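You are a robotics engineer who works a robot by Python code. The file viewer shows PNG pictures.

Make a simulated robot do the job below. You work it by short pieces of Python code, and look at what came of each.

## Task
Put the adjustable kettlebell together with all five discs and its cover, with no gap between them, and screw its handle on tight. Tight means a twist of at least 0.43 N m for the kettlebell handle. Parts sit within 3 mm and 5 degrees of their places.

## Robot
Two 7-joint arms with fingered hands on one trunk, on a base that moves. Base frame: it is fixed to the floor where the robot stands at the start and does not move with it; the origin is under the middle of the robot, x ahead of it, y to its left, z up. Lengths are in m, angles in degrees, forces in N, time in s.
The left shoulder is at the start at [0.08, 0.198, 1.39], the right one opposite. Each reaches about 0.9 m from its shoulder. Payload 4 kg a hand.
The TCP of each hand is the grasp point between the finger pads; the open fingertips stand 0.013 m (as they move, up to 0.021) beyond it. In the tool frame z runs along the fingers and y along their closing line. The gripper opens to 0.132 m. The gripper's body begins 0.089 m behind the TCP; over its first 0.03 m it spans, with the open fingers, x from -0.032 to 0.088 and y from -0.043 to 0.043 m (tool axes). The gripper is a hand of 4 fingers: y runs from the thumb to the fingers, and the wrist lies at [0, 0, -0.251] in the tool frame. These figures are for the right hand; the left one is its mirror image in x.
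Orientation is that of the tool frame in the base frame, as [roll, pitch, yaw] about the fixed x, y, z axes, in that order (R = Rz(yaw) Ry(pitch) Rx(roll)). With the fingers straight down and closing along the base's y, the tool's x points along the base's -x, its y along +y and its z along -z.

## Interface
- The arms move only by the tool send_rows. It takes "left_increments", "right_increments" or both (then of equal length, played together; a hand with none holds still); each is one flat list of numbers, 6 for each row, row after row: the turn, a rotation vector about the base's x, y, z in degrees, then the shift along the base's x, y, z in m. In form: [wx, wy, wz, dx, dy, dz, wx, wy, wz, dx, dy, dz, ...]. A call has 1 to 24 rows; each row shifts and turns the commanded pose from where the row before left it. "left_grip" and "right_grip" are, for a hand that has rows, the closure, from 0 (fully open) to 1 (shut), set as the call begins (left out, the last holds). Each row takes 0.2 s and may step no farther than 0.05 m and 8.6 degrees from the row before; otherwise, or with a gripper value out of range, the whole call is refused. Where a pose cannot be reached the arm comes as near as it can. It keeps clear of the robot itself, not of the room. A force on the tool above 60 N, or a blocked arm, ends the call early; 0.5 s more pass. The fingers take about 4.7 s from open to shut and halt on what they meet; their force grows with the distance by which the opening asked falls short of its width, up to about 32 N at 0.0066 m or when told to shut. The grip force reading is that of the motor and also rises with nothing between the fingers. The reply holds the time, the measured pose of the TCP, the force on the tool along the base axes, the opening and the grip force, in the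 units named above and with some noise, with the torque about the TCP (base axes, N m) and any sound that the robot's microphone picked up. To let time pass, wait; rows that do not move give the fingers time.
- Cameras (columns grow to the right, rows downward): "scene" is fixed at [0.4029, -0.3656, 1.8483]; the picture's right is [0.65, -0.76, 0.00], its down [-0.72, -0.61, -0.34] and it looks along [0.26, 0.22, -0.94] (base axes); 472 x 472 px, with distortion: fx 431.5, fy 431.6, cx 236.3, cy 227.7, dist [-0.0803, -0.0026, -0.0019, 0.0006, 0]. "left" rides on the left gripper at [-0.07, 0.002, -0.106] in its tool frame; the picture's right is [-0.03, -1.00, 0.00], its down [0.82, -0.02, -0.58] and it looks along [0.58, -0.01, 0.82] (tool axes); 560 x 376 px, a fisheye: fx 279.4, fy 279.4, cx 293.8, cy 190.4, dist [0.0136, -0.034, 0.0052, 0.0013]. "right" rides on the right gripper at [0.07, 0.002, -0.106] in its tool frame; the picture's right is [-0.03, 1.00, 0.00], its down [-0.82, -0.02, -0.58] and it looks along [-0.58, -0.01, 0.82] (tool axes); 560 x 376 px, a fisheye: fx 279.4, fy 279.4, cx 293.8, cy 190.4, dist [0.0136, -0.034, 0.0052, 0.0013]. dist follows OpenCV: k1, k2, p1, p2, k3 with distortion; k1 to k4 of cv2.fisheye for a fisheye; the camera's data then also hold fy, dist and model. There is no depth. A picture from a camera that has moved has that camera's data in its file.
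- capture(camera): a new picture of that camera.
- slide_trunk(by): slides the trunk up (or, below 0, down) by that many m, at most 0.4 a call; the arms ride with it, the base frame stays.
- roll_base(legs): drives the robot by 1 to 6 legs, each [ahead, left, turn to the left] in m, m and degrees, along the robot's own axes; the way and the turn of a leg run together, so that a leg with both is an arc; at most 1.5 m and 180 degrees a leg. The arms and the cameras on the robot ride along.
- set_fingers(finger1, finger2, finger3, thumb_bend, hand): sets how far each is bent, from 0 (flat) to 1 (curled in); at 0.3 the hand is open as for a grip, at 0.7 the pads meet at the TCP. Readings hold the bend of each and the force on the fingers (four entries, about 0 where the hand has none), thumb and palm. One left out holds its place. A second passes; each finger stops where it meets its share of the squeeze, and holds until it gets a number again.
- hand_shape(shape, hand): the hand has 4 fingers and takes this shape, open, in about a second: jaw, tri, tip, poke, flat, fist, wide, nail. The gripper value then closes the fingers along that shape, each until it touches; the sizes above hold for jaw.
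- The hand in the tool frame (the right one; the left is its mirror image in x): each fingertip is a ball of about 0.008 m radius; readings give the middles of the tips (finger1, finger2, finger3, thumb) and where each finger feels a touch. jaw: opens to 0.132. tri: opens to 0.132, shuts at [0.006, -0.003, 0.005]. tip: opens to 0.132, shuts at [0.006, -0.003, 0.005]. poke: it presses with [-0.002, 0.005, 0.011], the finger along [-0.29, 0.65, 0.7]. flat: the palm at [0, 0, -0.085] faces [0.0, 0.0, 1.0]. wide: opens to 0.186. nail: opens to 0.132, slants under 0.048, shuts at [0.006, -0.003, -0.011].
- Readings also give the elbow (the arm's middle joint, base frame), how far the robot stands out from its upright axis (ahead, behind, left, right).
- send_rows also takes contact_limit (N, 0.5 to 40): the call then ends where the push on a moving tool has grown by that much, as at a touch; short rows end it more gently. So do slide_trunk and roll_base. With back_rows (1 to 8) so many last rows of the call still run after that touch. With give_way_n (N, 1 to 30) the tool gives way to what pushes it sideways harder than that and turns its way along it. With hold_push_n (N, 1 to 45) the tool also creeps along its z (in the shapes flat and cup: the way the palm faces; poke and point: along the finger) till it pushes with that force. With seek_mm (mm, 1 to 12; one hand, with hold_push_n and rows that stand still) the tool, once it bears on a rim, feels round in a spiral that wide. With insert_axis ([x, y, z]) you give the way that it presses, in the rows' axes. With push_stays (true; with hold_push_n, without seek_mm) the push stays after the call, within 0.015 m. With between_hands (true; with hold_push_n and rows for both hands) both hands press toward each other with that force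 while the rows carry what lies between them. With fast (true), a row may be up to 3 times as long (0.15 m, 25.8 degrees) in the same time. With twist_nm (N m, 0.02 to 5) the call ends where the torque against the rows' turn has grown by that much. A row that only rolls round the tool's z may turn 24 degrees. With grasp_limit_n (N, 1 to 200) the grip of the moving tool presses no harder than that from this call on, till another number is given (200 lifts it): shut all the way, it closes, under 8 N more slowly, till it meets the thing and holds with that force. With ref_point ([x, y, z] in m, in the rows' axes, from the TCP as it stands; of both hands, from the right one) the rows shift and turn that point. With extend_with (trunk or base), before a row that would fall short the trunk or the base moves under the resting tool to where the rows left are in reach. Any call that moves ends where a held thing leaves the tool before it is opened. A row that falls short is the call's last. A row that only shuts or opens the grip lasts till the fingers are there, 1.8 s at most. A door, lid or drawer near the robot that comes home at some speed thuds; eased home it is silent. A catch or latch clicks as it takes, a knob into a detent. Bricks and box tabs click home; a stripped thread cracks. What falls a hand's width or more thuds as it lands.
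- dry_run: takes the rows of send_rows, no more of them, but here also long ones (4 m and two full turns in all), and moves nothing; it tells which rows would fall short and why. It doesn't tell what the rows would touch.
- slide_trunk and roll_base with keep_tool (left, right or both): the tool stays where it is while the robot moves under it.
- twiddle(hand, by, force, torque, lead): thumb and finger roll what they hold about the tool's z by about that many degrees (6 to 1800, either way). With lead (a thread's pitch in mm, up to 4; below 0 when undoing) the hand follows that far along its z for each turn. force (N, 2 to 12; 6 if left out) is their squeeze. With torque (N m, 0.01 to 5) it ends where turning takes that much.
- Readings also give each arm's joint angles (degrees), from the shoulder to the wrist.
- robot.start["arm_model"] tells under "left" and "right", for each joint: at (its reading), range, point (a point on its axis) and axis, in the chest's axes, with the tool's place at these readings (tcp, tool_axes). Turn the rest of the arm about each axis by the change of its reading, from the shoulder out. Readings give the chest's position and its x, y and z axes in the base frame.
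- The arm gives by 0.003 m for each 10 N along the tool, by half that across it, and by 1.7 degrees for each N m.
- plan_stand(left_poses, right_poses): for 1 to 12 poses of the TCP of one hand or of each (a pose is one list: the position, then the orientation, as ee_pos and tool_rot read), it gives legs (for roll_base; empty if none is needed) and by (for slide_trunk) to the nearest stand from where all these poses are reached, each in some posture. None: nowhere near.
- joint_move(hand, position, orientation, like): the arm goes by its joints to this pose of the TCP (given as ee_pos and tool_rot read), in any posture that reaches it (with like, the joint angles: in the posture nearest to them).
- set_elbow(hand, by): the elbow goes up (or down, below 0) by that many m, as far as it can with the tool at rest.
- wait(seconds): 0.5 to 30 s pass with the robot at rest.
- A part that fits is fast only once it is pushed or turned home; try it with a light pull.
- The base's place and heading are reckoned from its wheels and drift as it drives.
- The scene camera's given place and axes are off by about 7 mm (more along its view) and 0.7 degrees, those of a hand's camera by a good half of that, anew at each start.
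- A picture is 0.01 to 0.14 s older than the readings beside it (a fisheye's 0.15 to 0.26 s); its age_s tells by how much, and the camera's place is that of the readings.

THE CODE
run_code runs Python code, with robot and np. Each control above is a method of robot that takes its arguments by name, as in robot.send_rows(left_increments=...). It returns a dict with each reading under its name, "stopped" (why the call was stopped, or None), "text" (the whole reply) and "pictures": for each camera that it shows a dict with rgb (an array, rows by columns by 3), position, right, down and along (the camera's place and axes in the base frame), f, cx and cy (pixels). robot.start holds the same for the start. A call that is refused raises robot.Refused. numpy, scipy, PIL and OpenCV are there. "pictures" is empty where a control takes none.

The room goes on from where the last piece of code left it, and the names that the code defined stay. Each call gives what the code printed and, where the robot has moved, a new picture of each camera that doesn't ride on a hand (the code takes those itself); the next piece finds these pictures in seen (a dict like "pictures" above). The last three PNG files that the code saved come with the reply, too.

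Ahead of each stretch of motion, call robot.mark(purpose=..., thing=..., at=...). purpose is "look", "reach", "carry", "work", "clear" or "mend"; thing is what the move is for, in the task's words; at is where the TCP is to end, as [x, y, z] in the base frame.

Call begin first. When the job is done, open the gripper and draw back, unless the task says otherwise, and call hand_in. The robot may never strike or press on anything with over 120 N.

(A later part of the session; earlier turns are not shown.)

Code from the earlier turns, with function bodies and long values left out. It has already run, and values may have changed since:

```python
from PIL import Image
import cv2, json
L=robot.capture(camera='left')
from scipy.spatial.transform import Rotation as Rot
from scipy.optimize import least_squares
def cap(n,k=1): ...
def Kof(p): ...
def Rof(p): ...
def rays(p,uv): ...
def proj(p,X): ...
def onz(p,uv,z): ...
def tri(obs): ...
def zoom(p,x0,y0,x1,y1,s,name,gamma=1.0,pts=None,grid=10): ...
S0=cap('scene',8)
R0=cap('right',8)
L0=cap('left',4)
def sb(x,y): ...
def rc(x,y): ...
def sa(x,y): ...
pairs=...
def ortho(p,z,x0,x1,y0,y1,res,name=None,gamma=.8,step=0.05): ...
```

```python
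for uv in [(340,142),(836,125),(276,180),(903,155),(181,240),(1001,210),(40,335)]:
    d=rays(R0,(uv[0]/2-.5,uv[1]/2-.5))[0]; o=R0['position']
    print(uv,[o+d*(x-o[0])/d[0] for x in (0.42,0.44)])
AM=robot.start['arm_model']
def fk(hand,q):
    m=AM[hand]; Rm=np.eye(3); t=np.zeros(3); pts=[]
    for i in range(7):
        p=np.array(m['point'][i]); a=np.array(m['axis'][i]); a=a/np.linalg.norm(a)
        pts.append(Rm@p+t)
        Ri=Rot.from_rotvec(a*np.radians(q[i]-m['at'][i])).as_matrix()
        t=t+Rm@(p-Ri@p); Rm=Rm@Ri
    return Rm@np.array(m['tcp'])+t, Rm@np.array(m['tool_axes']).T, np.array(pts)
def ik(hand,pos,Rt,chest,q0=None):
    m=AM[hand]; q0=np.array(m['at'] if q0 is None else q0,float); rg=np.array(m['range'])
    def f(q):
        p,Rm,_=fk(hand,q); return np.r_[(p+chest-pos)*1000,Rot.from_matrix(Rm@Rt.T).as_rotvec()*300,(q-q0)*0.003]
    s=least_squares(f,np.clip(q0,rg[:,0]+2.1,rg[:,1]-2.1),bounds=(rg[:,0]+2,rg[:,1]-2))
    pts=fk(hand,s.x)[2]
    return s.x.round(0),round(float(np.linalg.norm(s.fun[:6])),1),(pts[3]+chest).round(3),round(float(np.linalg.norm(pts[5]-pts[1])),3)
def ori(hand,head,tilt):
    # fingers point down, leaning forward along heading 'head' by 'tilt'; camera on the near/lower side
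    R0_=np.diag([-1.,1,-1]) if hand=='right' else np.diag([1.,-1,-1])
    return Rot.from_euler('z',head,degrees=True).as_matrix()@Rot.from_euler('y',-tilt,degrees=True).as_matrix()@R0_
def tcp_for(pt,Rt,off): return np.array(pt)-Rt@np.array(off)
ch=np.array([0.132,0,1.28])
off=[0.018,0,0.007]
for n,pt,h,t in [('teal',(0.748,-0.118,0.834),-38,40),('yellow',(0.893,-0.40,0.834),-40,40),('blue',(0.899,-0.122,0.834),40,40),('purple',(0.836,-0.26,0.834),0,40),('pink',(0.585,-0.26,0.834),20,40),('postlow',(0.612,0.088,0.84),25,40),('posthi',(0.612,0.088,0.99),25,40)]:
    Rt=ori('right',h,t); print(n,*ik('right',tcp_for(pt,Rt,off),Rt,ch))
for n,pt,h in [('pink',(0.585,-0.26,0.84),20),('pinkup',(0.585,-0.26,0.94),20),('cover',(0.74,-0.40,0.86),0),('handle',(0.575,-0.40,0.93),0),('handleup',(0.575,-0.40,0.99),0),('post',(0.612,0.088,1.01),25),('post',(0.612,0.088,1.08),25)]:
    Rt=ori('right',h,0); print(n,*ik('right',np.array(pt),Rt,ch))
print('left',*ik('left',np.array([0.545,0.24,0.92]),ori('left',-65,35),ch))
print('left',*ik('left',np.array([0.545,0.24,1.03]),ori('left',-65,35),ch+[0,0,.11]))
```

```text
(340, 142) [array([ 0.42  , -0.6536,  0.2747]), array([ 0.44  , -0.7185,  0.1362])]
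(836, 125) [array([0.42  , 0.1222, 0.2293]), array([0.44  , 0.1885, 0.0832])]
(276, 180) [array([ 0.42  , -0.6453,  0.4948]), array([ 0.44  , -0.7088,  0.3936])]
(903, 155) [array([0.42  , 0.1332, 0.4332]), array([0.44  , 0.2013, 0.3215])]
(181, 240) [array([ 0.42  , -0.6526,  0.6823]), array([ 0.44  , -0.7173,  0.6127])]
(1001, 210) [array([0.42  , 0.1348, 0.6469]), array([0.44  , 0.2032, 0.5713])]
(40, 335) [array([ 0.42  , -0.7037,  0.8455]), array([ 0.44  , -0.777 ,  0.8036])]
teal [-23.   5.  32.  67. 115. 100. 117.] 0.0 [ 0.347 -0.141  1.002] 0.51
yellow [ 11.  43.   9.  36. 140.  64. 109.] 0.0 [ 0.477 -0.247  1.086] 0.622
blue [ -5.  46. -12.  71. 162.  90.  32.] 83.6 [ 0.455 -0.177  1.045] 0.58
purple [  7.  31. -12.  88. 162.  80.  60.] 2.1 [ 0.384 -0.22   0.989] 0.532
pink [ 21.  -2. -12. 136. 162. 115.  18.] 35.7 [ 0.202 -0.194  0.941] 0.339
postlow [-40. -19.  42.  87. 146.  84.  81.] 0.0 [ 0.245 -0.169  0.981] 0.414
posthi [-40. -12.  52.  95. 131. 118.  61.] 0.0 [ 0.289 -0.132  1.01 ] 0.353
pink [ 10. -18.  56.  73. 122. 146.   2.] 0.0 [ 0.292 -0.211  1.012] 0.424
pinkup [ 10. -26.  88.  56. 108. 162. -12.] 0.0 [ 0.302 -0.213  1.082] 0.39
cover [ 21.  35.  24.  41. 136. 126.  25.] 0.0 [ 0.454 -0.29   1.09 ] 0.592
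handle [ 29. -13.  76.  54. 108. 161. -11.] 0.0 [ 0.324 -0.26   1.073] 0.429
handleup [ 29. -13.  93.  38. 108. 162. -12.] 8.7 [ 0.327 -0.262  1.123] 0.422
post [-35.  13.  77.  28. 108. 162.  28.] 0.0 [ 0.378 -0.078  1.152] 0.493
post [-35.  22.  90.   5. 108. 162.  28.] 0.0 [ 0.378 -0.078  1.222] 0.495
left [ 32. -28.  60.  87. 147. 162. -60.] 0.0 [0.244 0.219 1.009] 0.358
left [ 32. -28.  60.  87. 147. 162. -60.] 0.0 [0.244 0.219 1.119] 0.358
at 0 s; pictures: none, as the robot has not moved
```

```python
def toolplane(p,pos,Rt,x,name,res=0.0002):
    ys=np.arange(-0.12,0.12,res); zs=np.arange(-0.1,0.03,res); Y,Z=np.meshgrid(ys,zs)
    P=np.c_[np.full(Y.size,x),Y.ravel(),Z.ravel()]@Rt.T+pos
    uv=proj(p,P).reshape(*Y.shape,2).astype(np.float32)
    a=cv2.remap(p['rgb'],uv[...,0],uv[...,1],cv2.INTER_CUBIC); a=((a/255.)**.6*255).astype(np.uint8)
    for y in np.arange(-0.12,0.12,0.02): c=int((y+.12)/res); cv2.line(a,(c,0),(c,a.shape[0]),(255,255,0),1); cv2.putText(a,'%.2f'%y,(c+2,12),0,.4,(255,0,0),1)
    for z in np.arange(-0.1,0.03,0.02): r=int((z+.1)/res); cv2.line(a,(0,r),(a.shape[1],r),(255,255,0),1); cv2.putText(a,'%.2f'%z,(2,r-2),0,.4,(255,0,0),1)
    return a
st=robot.start
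a=toolplane(R0,np.array(st['right_ee_pos']),Rot.from_euler('xyz',st['right_tool_rot'],degrees=True).as_matrix(),0.018,None)
for t in st['right_fingertips']: cv2.circle(a,(int((t[1]+.12)/.0002),int((t[2]+.1)/.0002)),40,(255,0,0),1)
Image.fromarray(a).save('a.png')
```

```text
at 0 s; pictures: a.png
```

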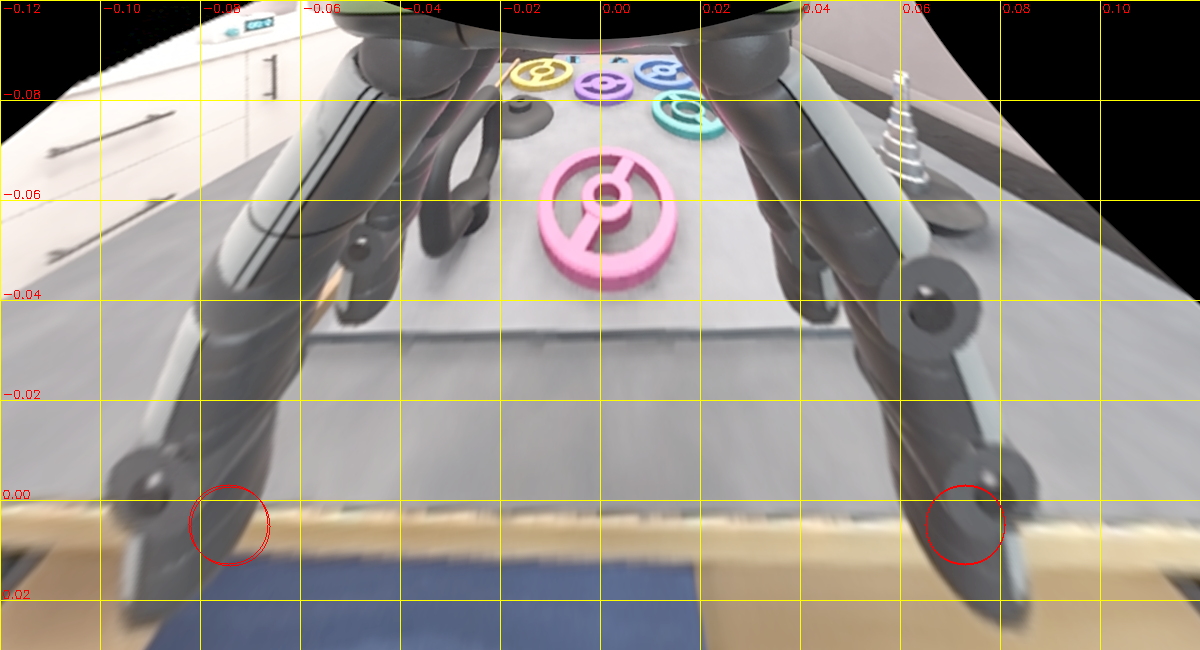

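```python
print(L.keys())
def show(r,h='right'):
    print(h,'stop:',r.get('stopped'),'| pos',r[h+'_ee_pos'],'rot',r[h+'_tool_rot'],'F',r[h+'_ft_force'],'T',r[h+'_ft_torque'],'gap',r[h+'_finger_gap'],'grip',r[h+'_grip_force'],'ff',r[h+'_finger forces'],'q',r[h+'_joint angles'])
robot.mark(purpose='reach',thing='teal disc',at=[0.497,-0.225,0.986])
r=robot.roll_base(legs=[[0.125,0.045,0]])
print(r['text'])
S1=cap('scene',8); R1=cap('right',8); L1=cap('left',4)
Image.fromarray(R1['rgb']).resize((1120,752),Image.LANCZOS).save('a.png')
Image.fromarray(L1['rgb']).resize((1120,752),Image.LANCZOS).save('b.png')
```

```text
dict_keys(['stopped', 'text', 'taken', 'pictures'])
time: 2.6
left_ee_pos: [0.499, 0.1537, 0.9858]
left_tool_rot: [-179.9, -0.3, -179.8]
left_ft_force: [-0.2, 0.4, 0.1]
left_ft_torque: [0.0, 0.01, 0.01]
left_finger_gap: 0.1319
left_grip_force: 0.0
left_shape: jaw
left_bend: [0.3, 0.3, 0.3, 0.3]
left_finger forces: [0.0, 0.0, 0.0, 0.0, 0.0, 0.0]
left_fingertips: [[-0.0181, 0.0735, 0.005], [0.0179, 0.074, 0.0045], [0.0172, -0.0744, 0.0053], [-0.0175, -0.0741, 0.005]]
left_joint angles: [-17.5, -40.5, 75.3, 80.3, 114.6, 154.2, -137.9]
left_elbow: [0.2144, 0.2414, 1.1421]
right_ee_pos: [0.4977, -0.2211, 0.9852]
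right_tool_rot: [-179.9, -0.3, -179.7]
right_ft_force: [0.2, 0.3, 0.5]
right_ft_torque: [-0.04, 0.01, 0.02]
right_finger_gap: 0.1321
right_grip_force: 0.0
right_shape: jaw
right_bend: [0.3, 0.3, 0.3, 0.3]
right_finger forces: [0.1, 0.0, 0.1, 0.0, 0.1, 0.0]
right_fingertips: [[0.0178, 0.0731, 0.0048], [-0.0176, 0.0732, 0.0051], [-0.0178, -0.0744, 0.0049], [0.0181, -0.0739, 0.0052]]
right_joint angles: [14.0, -38.4, 69.2, 86.7, 107.3, 162.3, 3.3]
right_elbow: [0.2168, -0.1549, 1.129]
trunk travel left (down, up): [-0.796, 0.044]
robot x, y, heading: [0.1227, 0.045, 0.4]
stands out: [0.472, 0.275, 0.3, 0.352]
chest position: [0.1275, 0.0474, 1.3856]
chest axes: [[1.0, 0.0026, -0.0033], [-0.0026, 1.0, -0.0005], [0.0033, 0.0005, 1.0]]
at 3 s; pictures: scene, a.png, b.png
```

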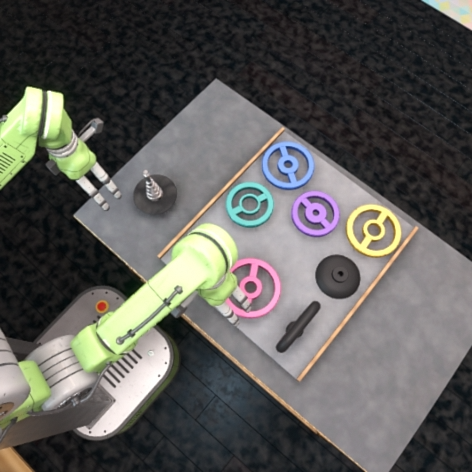

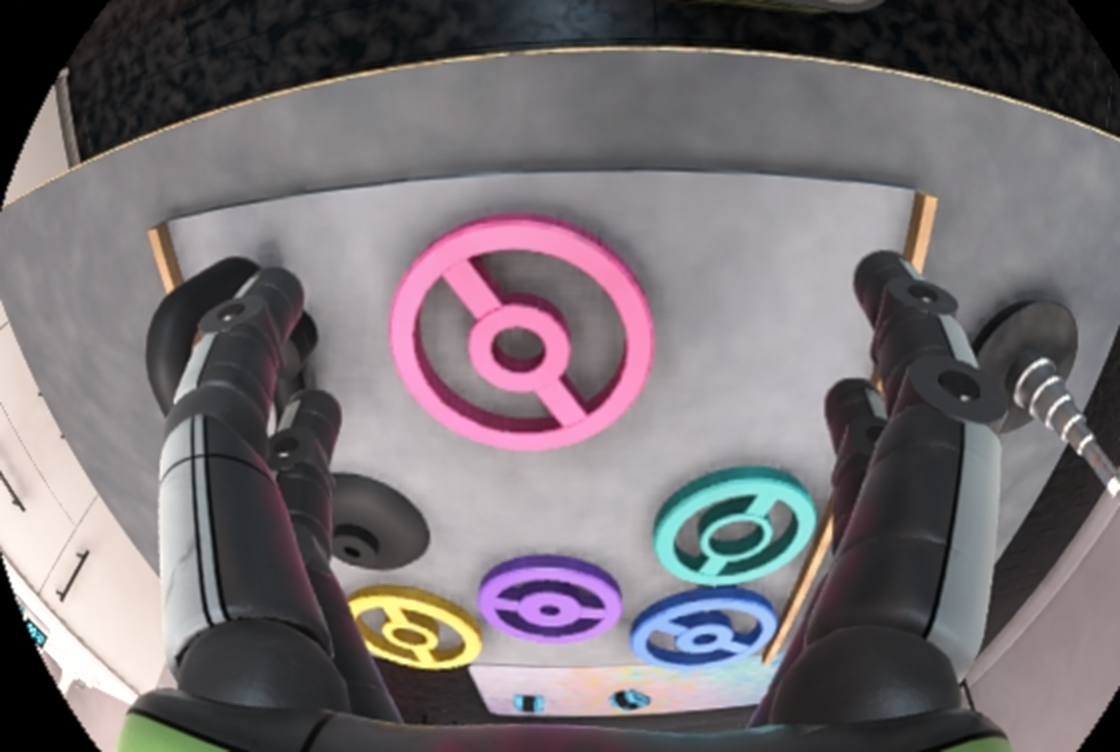

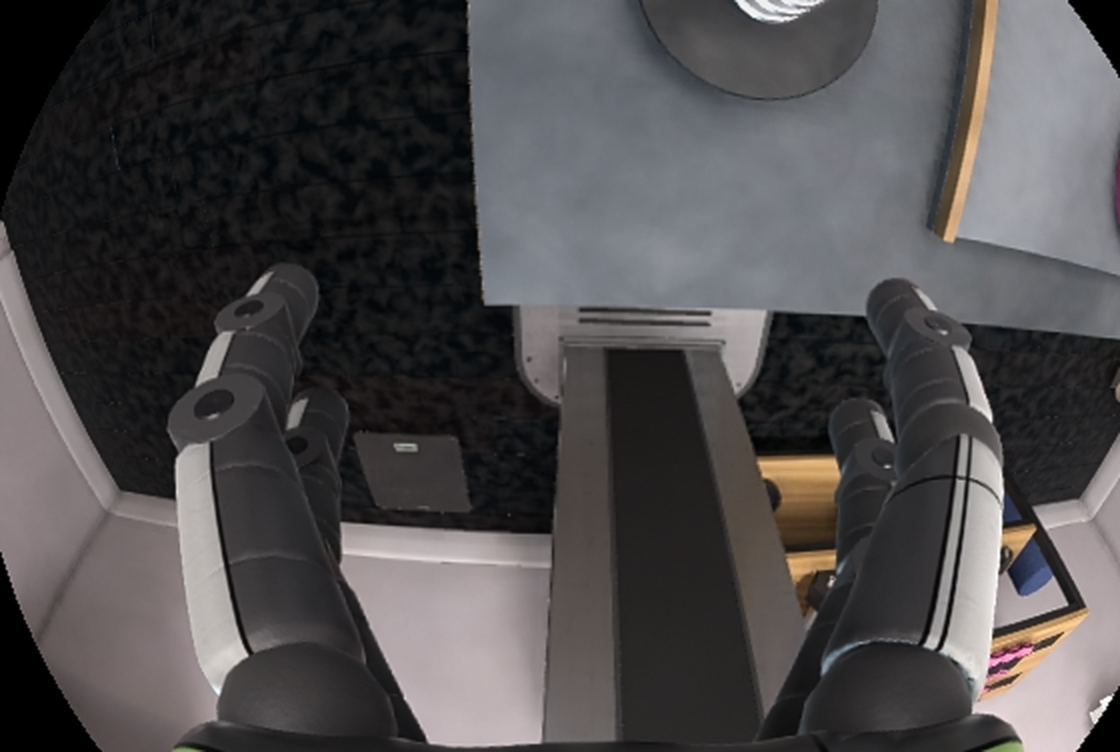

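```python
from scipy.spatial.transform import Slerp
from scipy.interpolate import PchipInterpolator
last=r
def pose(h,r=None):
    r=r or last
    return np.array(r[h+'_ee_pos']),Rot.from_euler('xyz',r[h+'_tool_rot'],degrees=True).as_matrix()
def path(start,wps,n=None,ds=0.035,da=7.0,smooth=True):
    P=[start[0]]+[np.array(w[0],float) for w in wps]; Rs=[start[1]]+[w[1] for w in wps]
    c=[0]
    for i in range(1,len(P)):
        c.append(c[-1]+max(np.linalg.norm(P[i]-P[i-1])/ds,np.degrees(Rot.from_matrix(Rs[i]@Rs[i-1].T).magnitude())/da,1e-3))
    n=n or max(1,int(np.ceil(c[-1]))); t=np.linspace(0,c[-1],n+1); t[-1]=c[-1]
    pp=PchipInterpolator(c,np.array(P))(t) if smooth else np.array([np.interp(t,c,np.array(P)[:,k]) for k in range(3)]).T
    rr=Slerp(c,Rot.from_matrix(np.array(Rs)))(t)
    rows=[np.r_[(rr[i+1]*rr[i].inv()).as_rotvec(degrees=True),pp[i+1]-pp[i]] for i in range(n)]
    return [float(x) for x in np.concatenate(rows)]
def send(**kw):
    global last
    last=robot.send_rows(**kw)
    for h in('left','right'):
        if h+'_increments' in kw: show(last,h)
    ex=[l for l in last['text'].split('\n') if not l.startswith(('left_','right_','trunk','robot x','stands','chest'))]
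    print('  ',ex); return last
ch=np.array([0.1275,0.0474,1.246])
for p_,h,t in [((0.56,0.26,0.92),-70,35),((0.58,0.27,0.91),-75,35),((0.58,0.27,0.91),-70,40),((0.57,0.27,0.91),-65,45)]:
    print(p_,h,t,*ik('left',np.array(p_),ori('left',h,t),ch))
for n,pt,h,t in [('teal',(0.748,-0.118,0.834),-38,40),('yellow',(0.893,-0.40,0.834),-40,40),('blue',(0.899,-0.122,0.834),-42,40),('purple',(0.836,-0.26,0.834),-25,40),('pink',(0.585,-0.26,0.834),-25,40),('postlow',(0.612,0.088,0.84),15,40),('posthi',(0.612,0.088,0.99),15,40)]:
    Rt=ori('right',h,t); print(n,*ik('right',tcp_for(pt,Rt,off),Rt,ch))
Rt=ori('right',-38,40)
rr_=path(pose('right'),[(tcp_for((0.742,-0.114,1.024),Rt,off),Rt)],n=18)
ll_=path(pose('left'),[((0.575,0.275,1.05),ori('left',-70,40))],n=18)
print(robot.dry_run(left_increments=ll_,right_increments=rr_)['text'])
```

```text
(0.56, 0.26, 0.92) -70 35 [ 26. -30.  74.  76. 148. 162. -59.] 0.0 [0.257 0.27  1.005] 0.36
(0.58, 0.27, 0.91) -75 35 [ 26. -23.  74.  66. 147. 162. -65.] 0.0 [0.283 0.282 1.012] 0.396
(0.58, 0.27, 0.91) -70 40 [ 29. -20.  61.  78. 153. 162. -59.] 0.0 [0.277 0.284 0.985] 0.392
(0.57, 0.27, 0.91) -65 45 [ 33. -18.  48.  91. 162. 159. -51.] 0.0 [0.26 0.28 0.96] 0.378
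teal [-17.   3.  36.  72. 116. 103. 108.] 0.0 [ 0.342 -0.11   0.971] 0.485
yellow [ 15.  48.   9.  35. 143.  66. 103.] 0.0 [ 0.481 -0.223  1.071] 0.624
blue [-13.  50.   7.  34. 123.  81. 128.] 0.0 [ 0.488 -0.087  1.076] 0.628
purple [  5.  15.  31.  59. 144.  81.  87.] 0.0 [ 0.396 -0.168  0.995] 0.534
pink [ 11. -37.  43. 109. 144.  90.  77.] 0.0 [ 0.16  -0.141  0.948] 0.318
postlow [-37. -21.  44.  94. 137.  94.  82.] 0.0 [ 0.235 -0.128  0.948] 0.381
posthi [-37. -12.  55.  98. 119. 130.  57.] 0.0 [ 0.291 -0.085  0.984] 0.329
every row is in reach
left fingertips at the last pose, as now bent (base frame): [[0.498, 0.258, 1.037], [0.508, 0.232, 1.06], [0.647, 0.283, 1.059], [0.637, 0.309, 1.036]]
right fingertips at the last pose, as now bent (base frame): [[0.784, -0.056, 1.028], [0.805, -0.073, 1.051], [0.714, -0.19, 1.051], [0.692, -0.173, 1.027]]
at 3 s; pictures: scene
```

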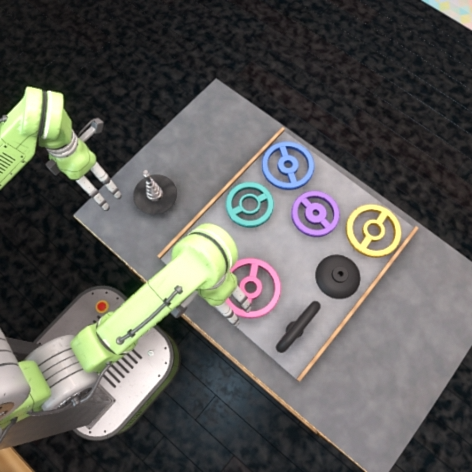

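```python
robot.mark(purpose='reach',thing='teal disc',at=[0.75,-0.12,0.90])
send(left_increments=ll_,right_increments=rr_)
R2=cap('right',6); L2=cap('left',6); st2=last
if not last['stopped']:
    last=robot.slide_trunk(by=-0.14); show(last,'right'); show(last,'left'); print(last['chest position'])
R3=cap('right',8); L3=cap('left',8); st3=last
def sv(p,name,g=0.8): Image.fromarray(((p['rgb']/255.)**g*255).astype(np.uint8)).resize((1120,752),Image.LANCZOS).save(name)
sv(R2,'a.png');sv(R3,'b.png');sv(L3,'c.png')
```

```text
left stop: None | pos [0.5736, 0.2755, 1.0513] rot [179.8, -39.6, -69.9] F [0.6, 0.2, -0.3] T [0.01, 0.0, 0.01] gap 0.1319 grip 0.1 ff [0.0, 0.1, 0.1, 0.0, 0.0, 0.0] q [29.7, -24.5, 69.6, 72.5, 154.4, 159.8, -58.8]
right stop: None | pos [0.7442, -0.1215, 1.0404] rot [179.9, 39.9, 141.9] F [0.5, -0.1, 0.8] T [-0.01, -0.02, 0.0] gap 0.1321 grip 0.1 ff [0.0, 0.0, 0.1, 0.1, 0.0, 0.0] q [-17.1, 3.0, 39.1, 77.3, 110.5, 114.1, 98.2]
   ['time: 7.3', "left joints allow a turn about the tool's z of: [120.0, -230.0]", "right joints allow a turn about the tool's z of: [80.0, -290.0]"]
right stop: None | pos [0.7448, -0.1213, 0.9018] rot [179.8, 40.0, 141.8] F [-0.4, 0.0, 0.0] T [0.02, 0.04, 0.0] gap 0.1321 grip 0.1 ff [0.0, 0.0, 0.0, 0.0, 0.0, 0.0] q [-17.1, 5.3, 33.8, 81.1, 110.0, 114.9, 97.5]
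left stop: None | pos [0.5724, 0.2748, 0.9126] rot [179.9, -39.6, -69.9] F [0.3, -0.3, 0.1] T [-0.01, -0.01, 0.0] gap 0.1319 grip 0.1 ff [0.0, 0.1, 0.1, 0.0, 0.0, 0.1] q [29.5, -23.7, 67.8, 73.5, 154.5, 159.6, -58.6]
[0.1248, 0.0472, 1.2476]
at 10 s; pictures: scene, a.png, b.png, c.png
```

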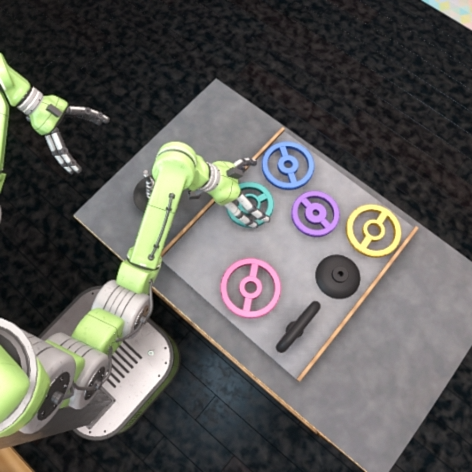

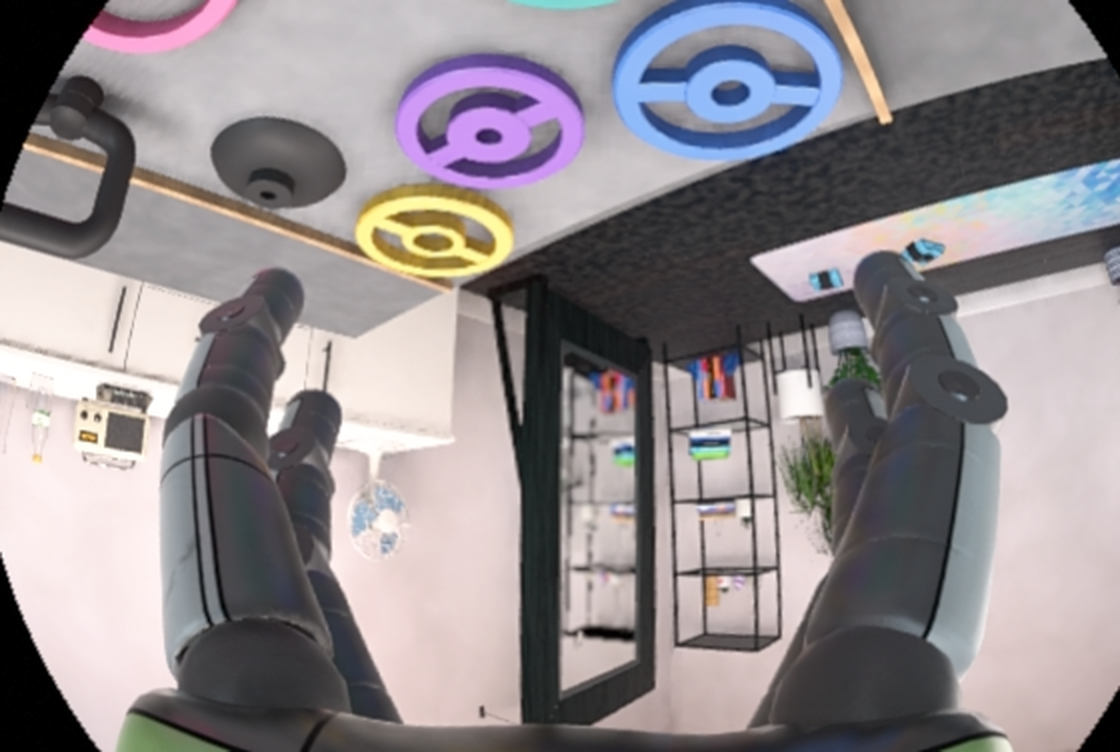

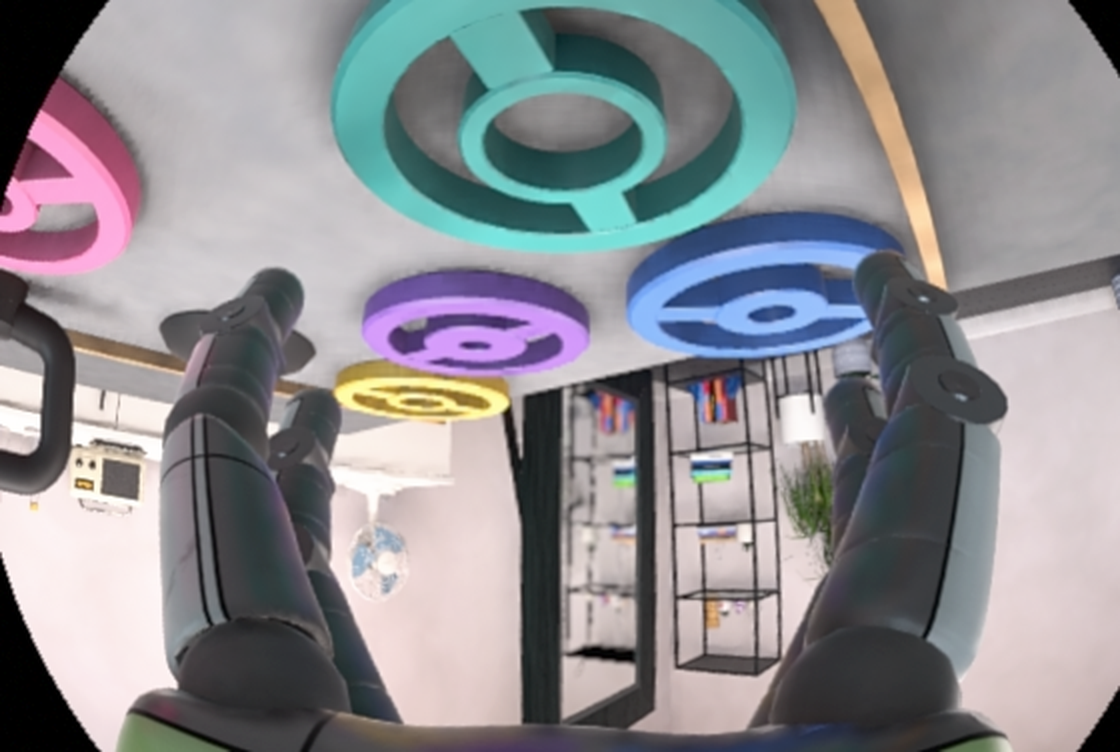

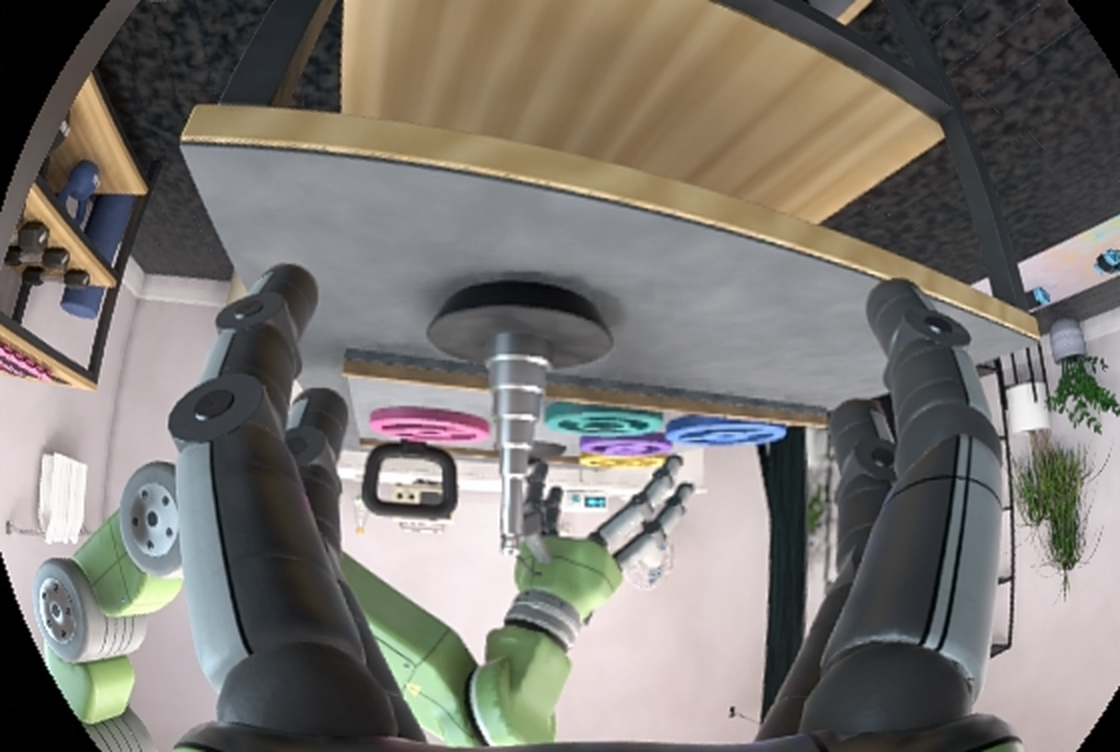

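```python
def adj(p,d):
    # d: rotvec(3, rad), trans(3) in camera axes
    q=dict(p); U,_,Vt=np.linalg.svd(Rof(p)); Rm=U@Vt
    q['position']=p['position']+Rm@d[3:]; Rn=Rm@Rot.from_rotvec(d[:3]).as_matrix()
    q['right'],q['down'],q['along']=Rn.T; return q
h2=lambda x,y:(x/2-.5,y/2-.5)
views=dict(S0=S0,R0=R0,R1=R1,R2=R2,R3=R3)
names=['teal','yellow','pink','blue','purple']
obs=[]
for k in names+['cover']:
    obs+= [('S0',k,pairs[k][0]),('R0',k,pairs[k][1])]
obs+=[('R1','pink',h2(519,349)),('R1','teal',h2(737,534)),('R1','purple',h2(550,606)),('R1','blue',h2(706,636)),('R1','yellow',h2(410,636)),('R1','cover',h2(354,551)),
('R2','blue',h2(731,91)),('R2','purple',h2(489,135)),('R2','yellow',h2(433,241)),('R2','cover',h2(268,195)),
('R3','teal',h2(562,146)),('R3','blue',h2(772,314)),('R3','purple',h2(477,345)),('R3','yellow',h2(421,402))]
keys=names+['cover']; X0=np.array([tri([(S0,pairs[k][0]),(R0,pairs[k][1])])[0] for k in keys])
def f(x):
    dS,dR,d0=x[:6],x[6:12],x[12:18]; X=x[18:].reshape(-1,3); res=[]
    V={k:adj(v,dS if k[0]=='S' else dR+(d0 if k=='R0' else 0)) for k,v in views.items()}
    for v,k,uv in obs: res+=list((proj(V[v],X[keys.index(k)])[0]-uv)/0.6)
    sg=np.array([.007]*3+[.005]*3)
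    return np.r_[res,dS/sg/2,dR/sg*1.7,d0/sg,(X[:5,2]-X[:5,2].mean())/0.0003]
s=least_squares(f,np.r_[np.zeros(18),X0.ravel()]); x=s.x
print(x[:6],x[6:12],x[12:18]); print(x[18:].reshape(-1,3)); print(s.fun[:2*len(obs)].round(1))
cal=dict(S=x[:6],R=x[6:12],L=np.zeros(6)); per=dict(R0=x[12:18]); C={k:x[18:].reshape(-1,3)[i] for i,k in enumerate(keys)}
zt=np.mean([C[k][2] for k in names])
a=[ortho(adj(R3,cal['R']),zt,0.66,0.98,-0.2,-0.03,0.0004,'a.png',step=.02),ortho(adj(R1,cal['R']),zt,0.66,0.98,-0.2,-0.03,0.0004),ortho(adj(R2,cal['R']),zt,0.66,0.98,-0.2,-0.03,0.0004)]
Image.fromarray(np.hstack([np.array(Image.open('a.png'))]+a[1:])).save('a.png')
zoom(L3,200,130,320,290,8,'b.png',.7)
sv(L2,'c.png')
```

```text
[-0.0062 -0.0018 -0.0085 -0.0011  0.0024  0.0015] [-0.0027  0.0041  0.0016  0.0011 -0.0019 -0.0012] [ 0.0046  0.0012 -0.007   0.0027  0.0028  0.0031]
[[ 0.7359 -0.1191  0.8445]
 [ 0.8862 -0.3969  0.8446]
 [ 0.5773 -0.2586  0.8446]
 [ 0.8865 -0.1221  0.8447]
 [ 0.8265 -0.2591  0.8446]
 [ 0.7362 -0.398   0.8593]]
[-0.5  0.4 -0.2 -0.5  0.4  0.1  0.2 -0.   0.4 -0.2  0.1  0.5 -0.  -0.   0.5 -0.1  0.1 -0.1 -0.4 -0.4 -0.4 -0.2 -0.   0.3  0.  -0.6  0.6  0.2  0.7
  1.7  0.1  0.2  0.1 -0.5 -0.6  0.1  0.4  0.8  0.6  0.   0.3  0.1  0.3 -0.4 -0.   0.4 -0.6 -1.  -1.  -0.5 -0.2 -0.2]
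at 10 s; pictures: a.png, b.png, c.png
```

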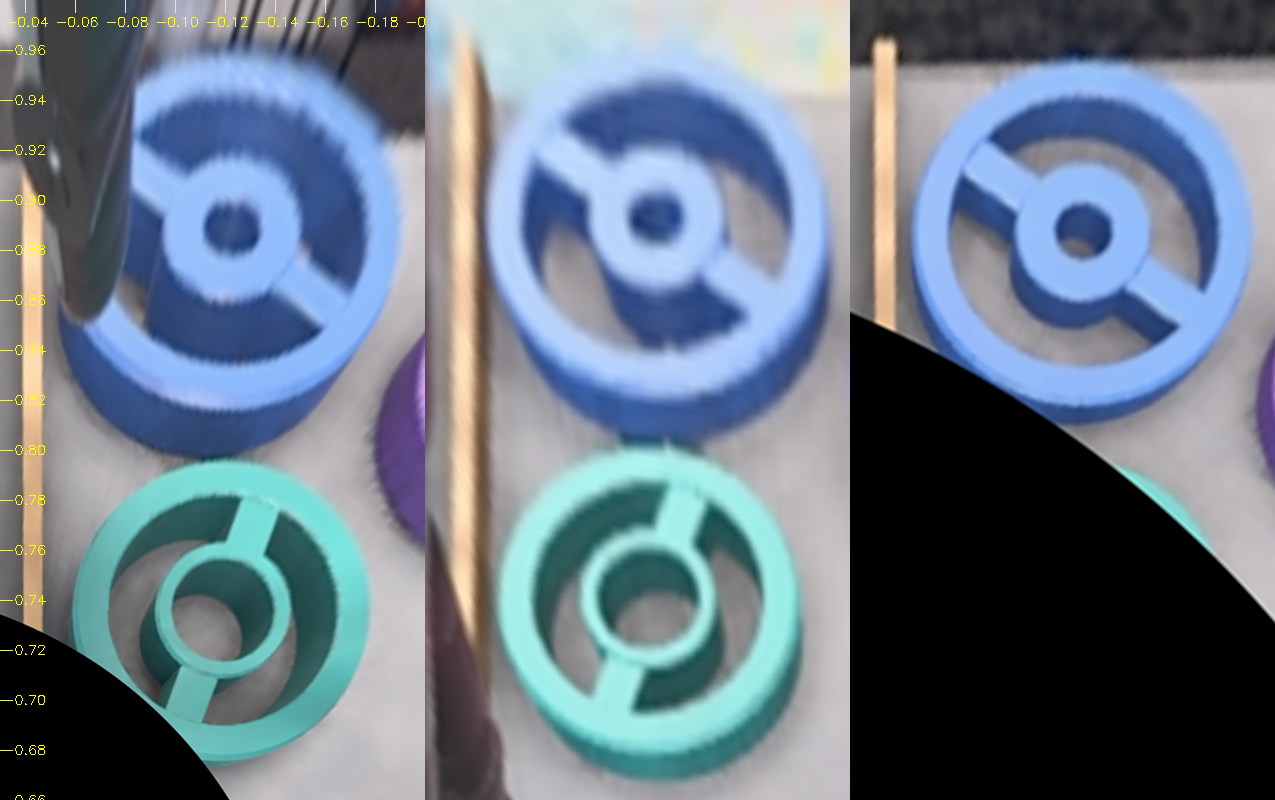

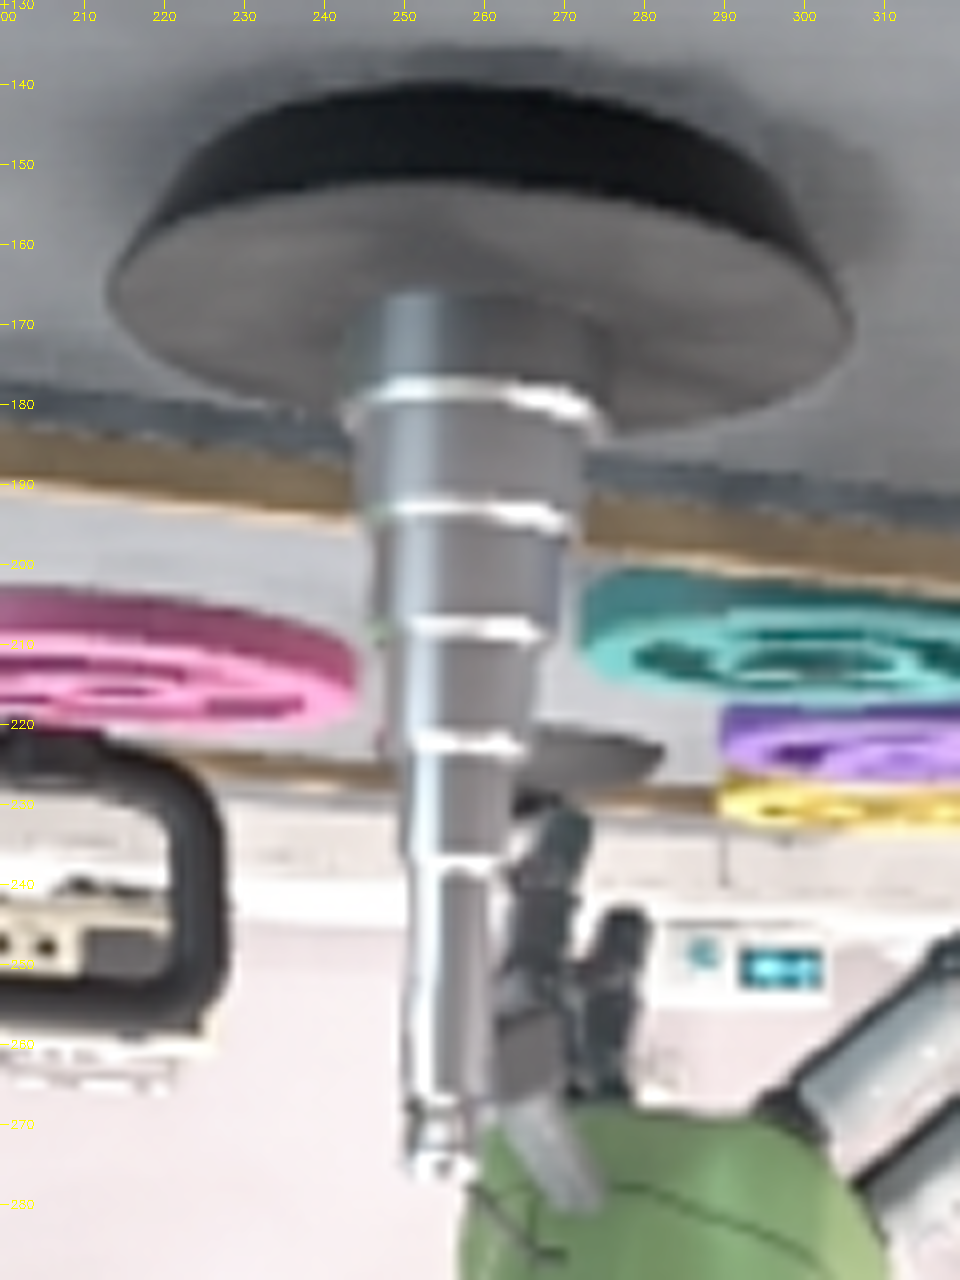

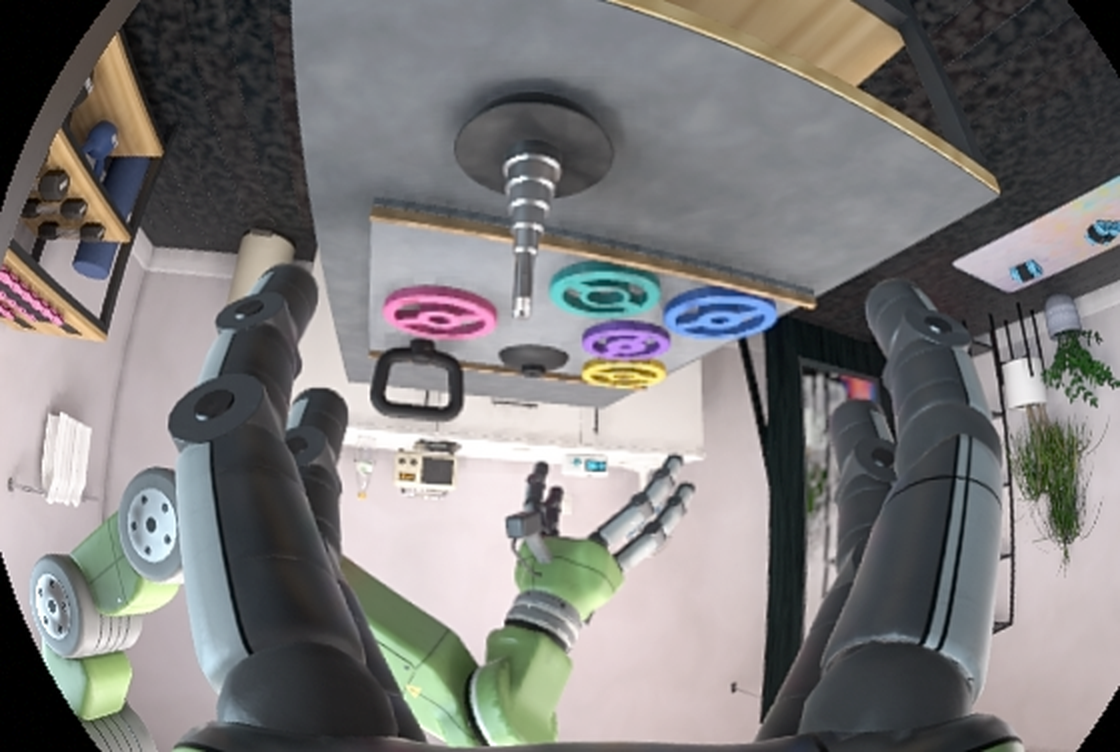

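```python
from scipy.ndimage import map_coordinates
def circ(c,r,ang,Rm=None):
    a=np.radians(ang); P=np.c_[r*np.cos(a),r*np.sin(a),0*a]
    return np.array(c)+(P if Rm is None else P@Rm.T)
def find_edges(p,uv,nrm,w=2.5,thr=8):
    img=p['rgb'].astype(float); t=np.arange(-w-.5,w+.51,.25); out=[];ok=[]
    H,W=img.shape[:2]
    for q,n in zip(uv,nrm):
        pts=q+t[:,None]*n
        if pts.min()<1 or pts[:,0].max()>W-2 or pts[:,1].max()>H-2: out.append(q);ok.append(False);continue
        pr=np.array([map_coordinates(img[...,c],[pts[:,1],pts[:,0]],order=1) for c in range(3)]).T
        g=np.linalg.norm(pr[4:]-pr[:-4],axis=1); tt=t[2:-2]; i=g.argmax()
        if g[i]<thr or i<1 or i>len(g)-2 or pr.sum(1).min()<8: out.append(q);ok.append(False);continue
        m=(abs(tt-tt[i])<=1.0); ww=np.clip(g[m]-.5*g[i],0,None)
        out.append(q+n*(ww@tt[m]/ww.sum()));ok.append(True)
    return np.array(out),np.array(ok)
def circ_edges(p,c,r,ang,w=2.5,Rm=None,thr=8):
    uv=proj(p,circ(c,r,ang,Rm)); tg=proj(p,circ(c,r,ang+.5,Rm))-uv; tg/=np.linalg.norm(tg,axis=1)[:,None]
    n=np.c_[tg[:,1],-tg[:,0]]; e,ok=find_edges(p,uv,n,w,thr); return ang[ok],e[ok],n[ok]
def ball(p,c,r=0.008):
    d=c-p['position']; d/=np.linalg.norm(d); u=np.cross(d,p['down']);u/=np.linalg.norm(u);v=np.cross(d,u)
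    return proj(p,circ(c,r,np.arange(0,360,10.),np.array([u,v,d]).T))
pos,Rt=pose('right',st2); q=adj(R2,cal['R'])
pts=np.vstack([ball(q,pos+Rt@np.array(t)) for t in st2['right_fingertips']])
zoom(R2,90,120,190,250,6,'a.png',.6,pts); zoom(R2,395,115,495,245,6,'b.png',.6,pts)
Image.fromarray(np.hstack([np.array(Image.open(n)) for n in('a.png','b.png')])).save('a.png')
pos,Rt=pose('left',st3)
pts=np.vstack([ball(L3,pos+Rt@np.array(t)) for t in st3['left_fingertips']])
zoom(L3,90,120,190,250,6,'c.png',.6,pts); zoom(L3,395,120,495,250,6,'b.png',.6,pts)
Image.fromarray(np.hstack([np.array(Image.open(n)) for n in('c.png','b.png')])).save('b.png')
import os; os.remove('c.png')
for v,s_ in((R2,st2),(R3,st3),(R1,r)):
    pos,Rt=pose('right',s_); print(Rt.T@(v['position']-pos),Rt.T@v['along'],Rt.T@v['right'])
print([robot.capture(camera='right')['pictures']['right']['position'] for i in range(4)])
```

```text
[ 0.0692  0.0024 -0.1068] [-0.5784 -0.0142  0.8156] [-0.0258  0.9997 -0.0011]
[ 0.07    0.0016 -0.1064] [-0.5783 -0.0126  0.8157] [-0.0238  0.9997 -0.0014]
[ 0.0711  0.0006 -0.107 ] [-0.5778 -0.0159  0.816 ] [-0.0298  0.9996 -0.0016]
[array([ 0.6497, -0.0449,  0.9383]), array([ 0.6497, -0.0449,  0.9383]), array([ 0.6497, -0.0449,  0.9383]), array([ 0.6497, -0.0449,  0.9383])]
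at 10 s; pictures: a.png, b.png
```

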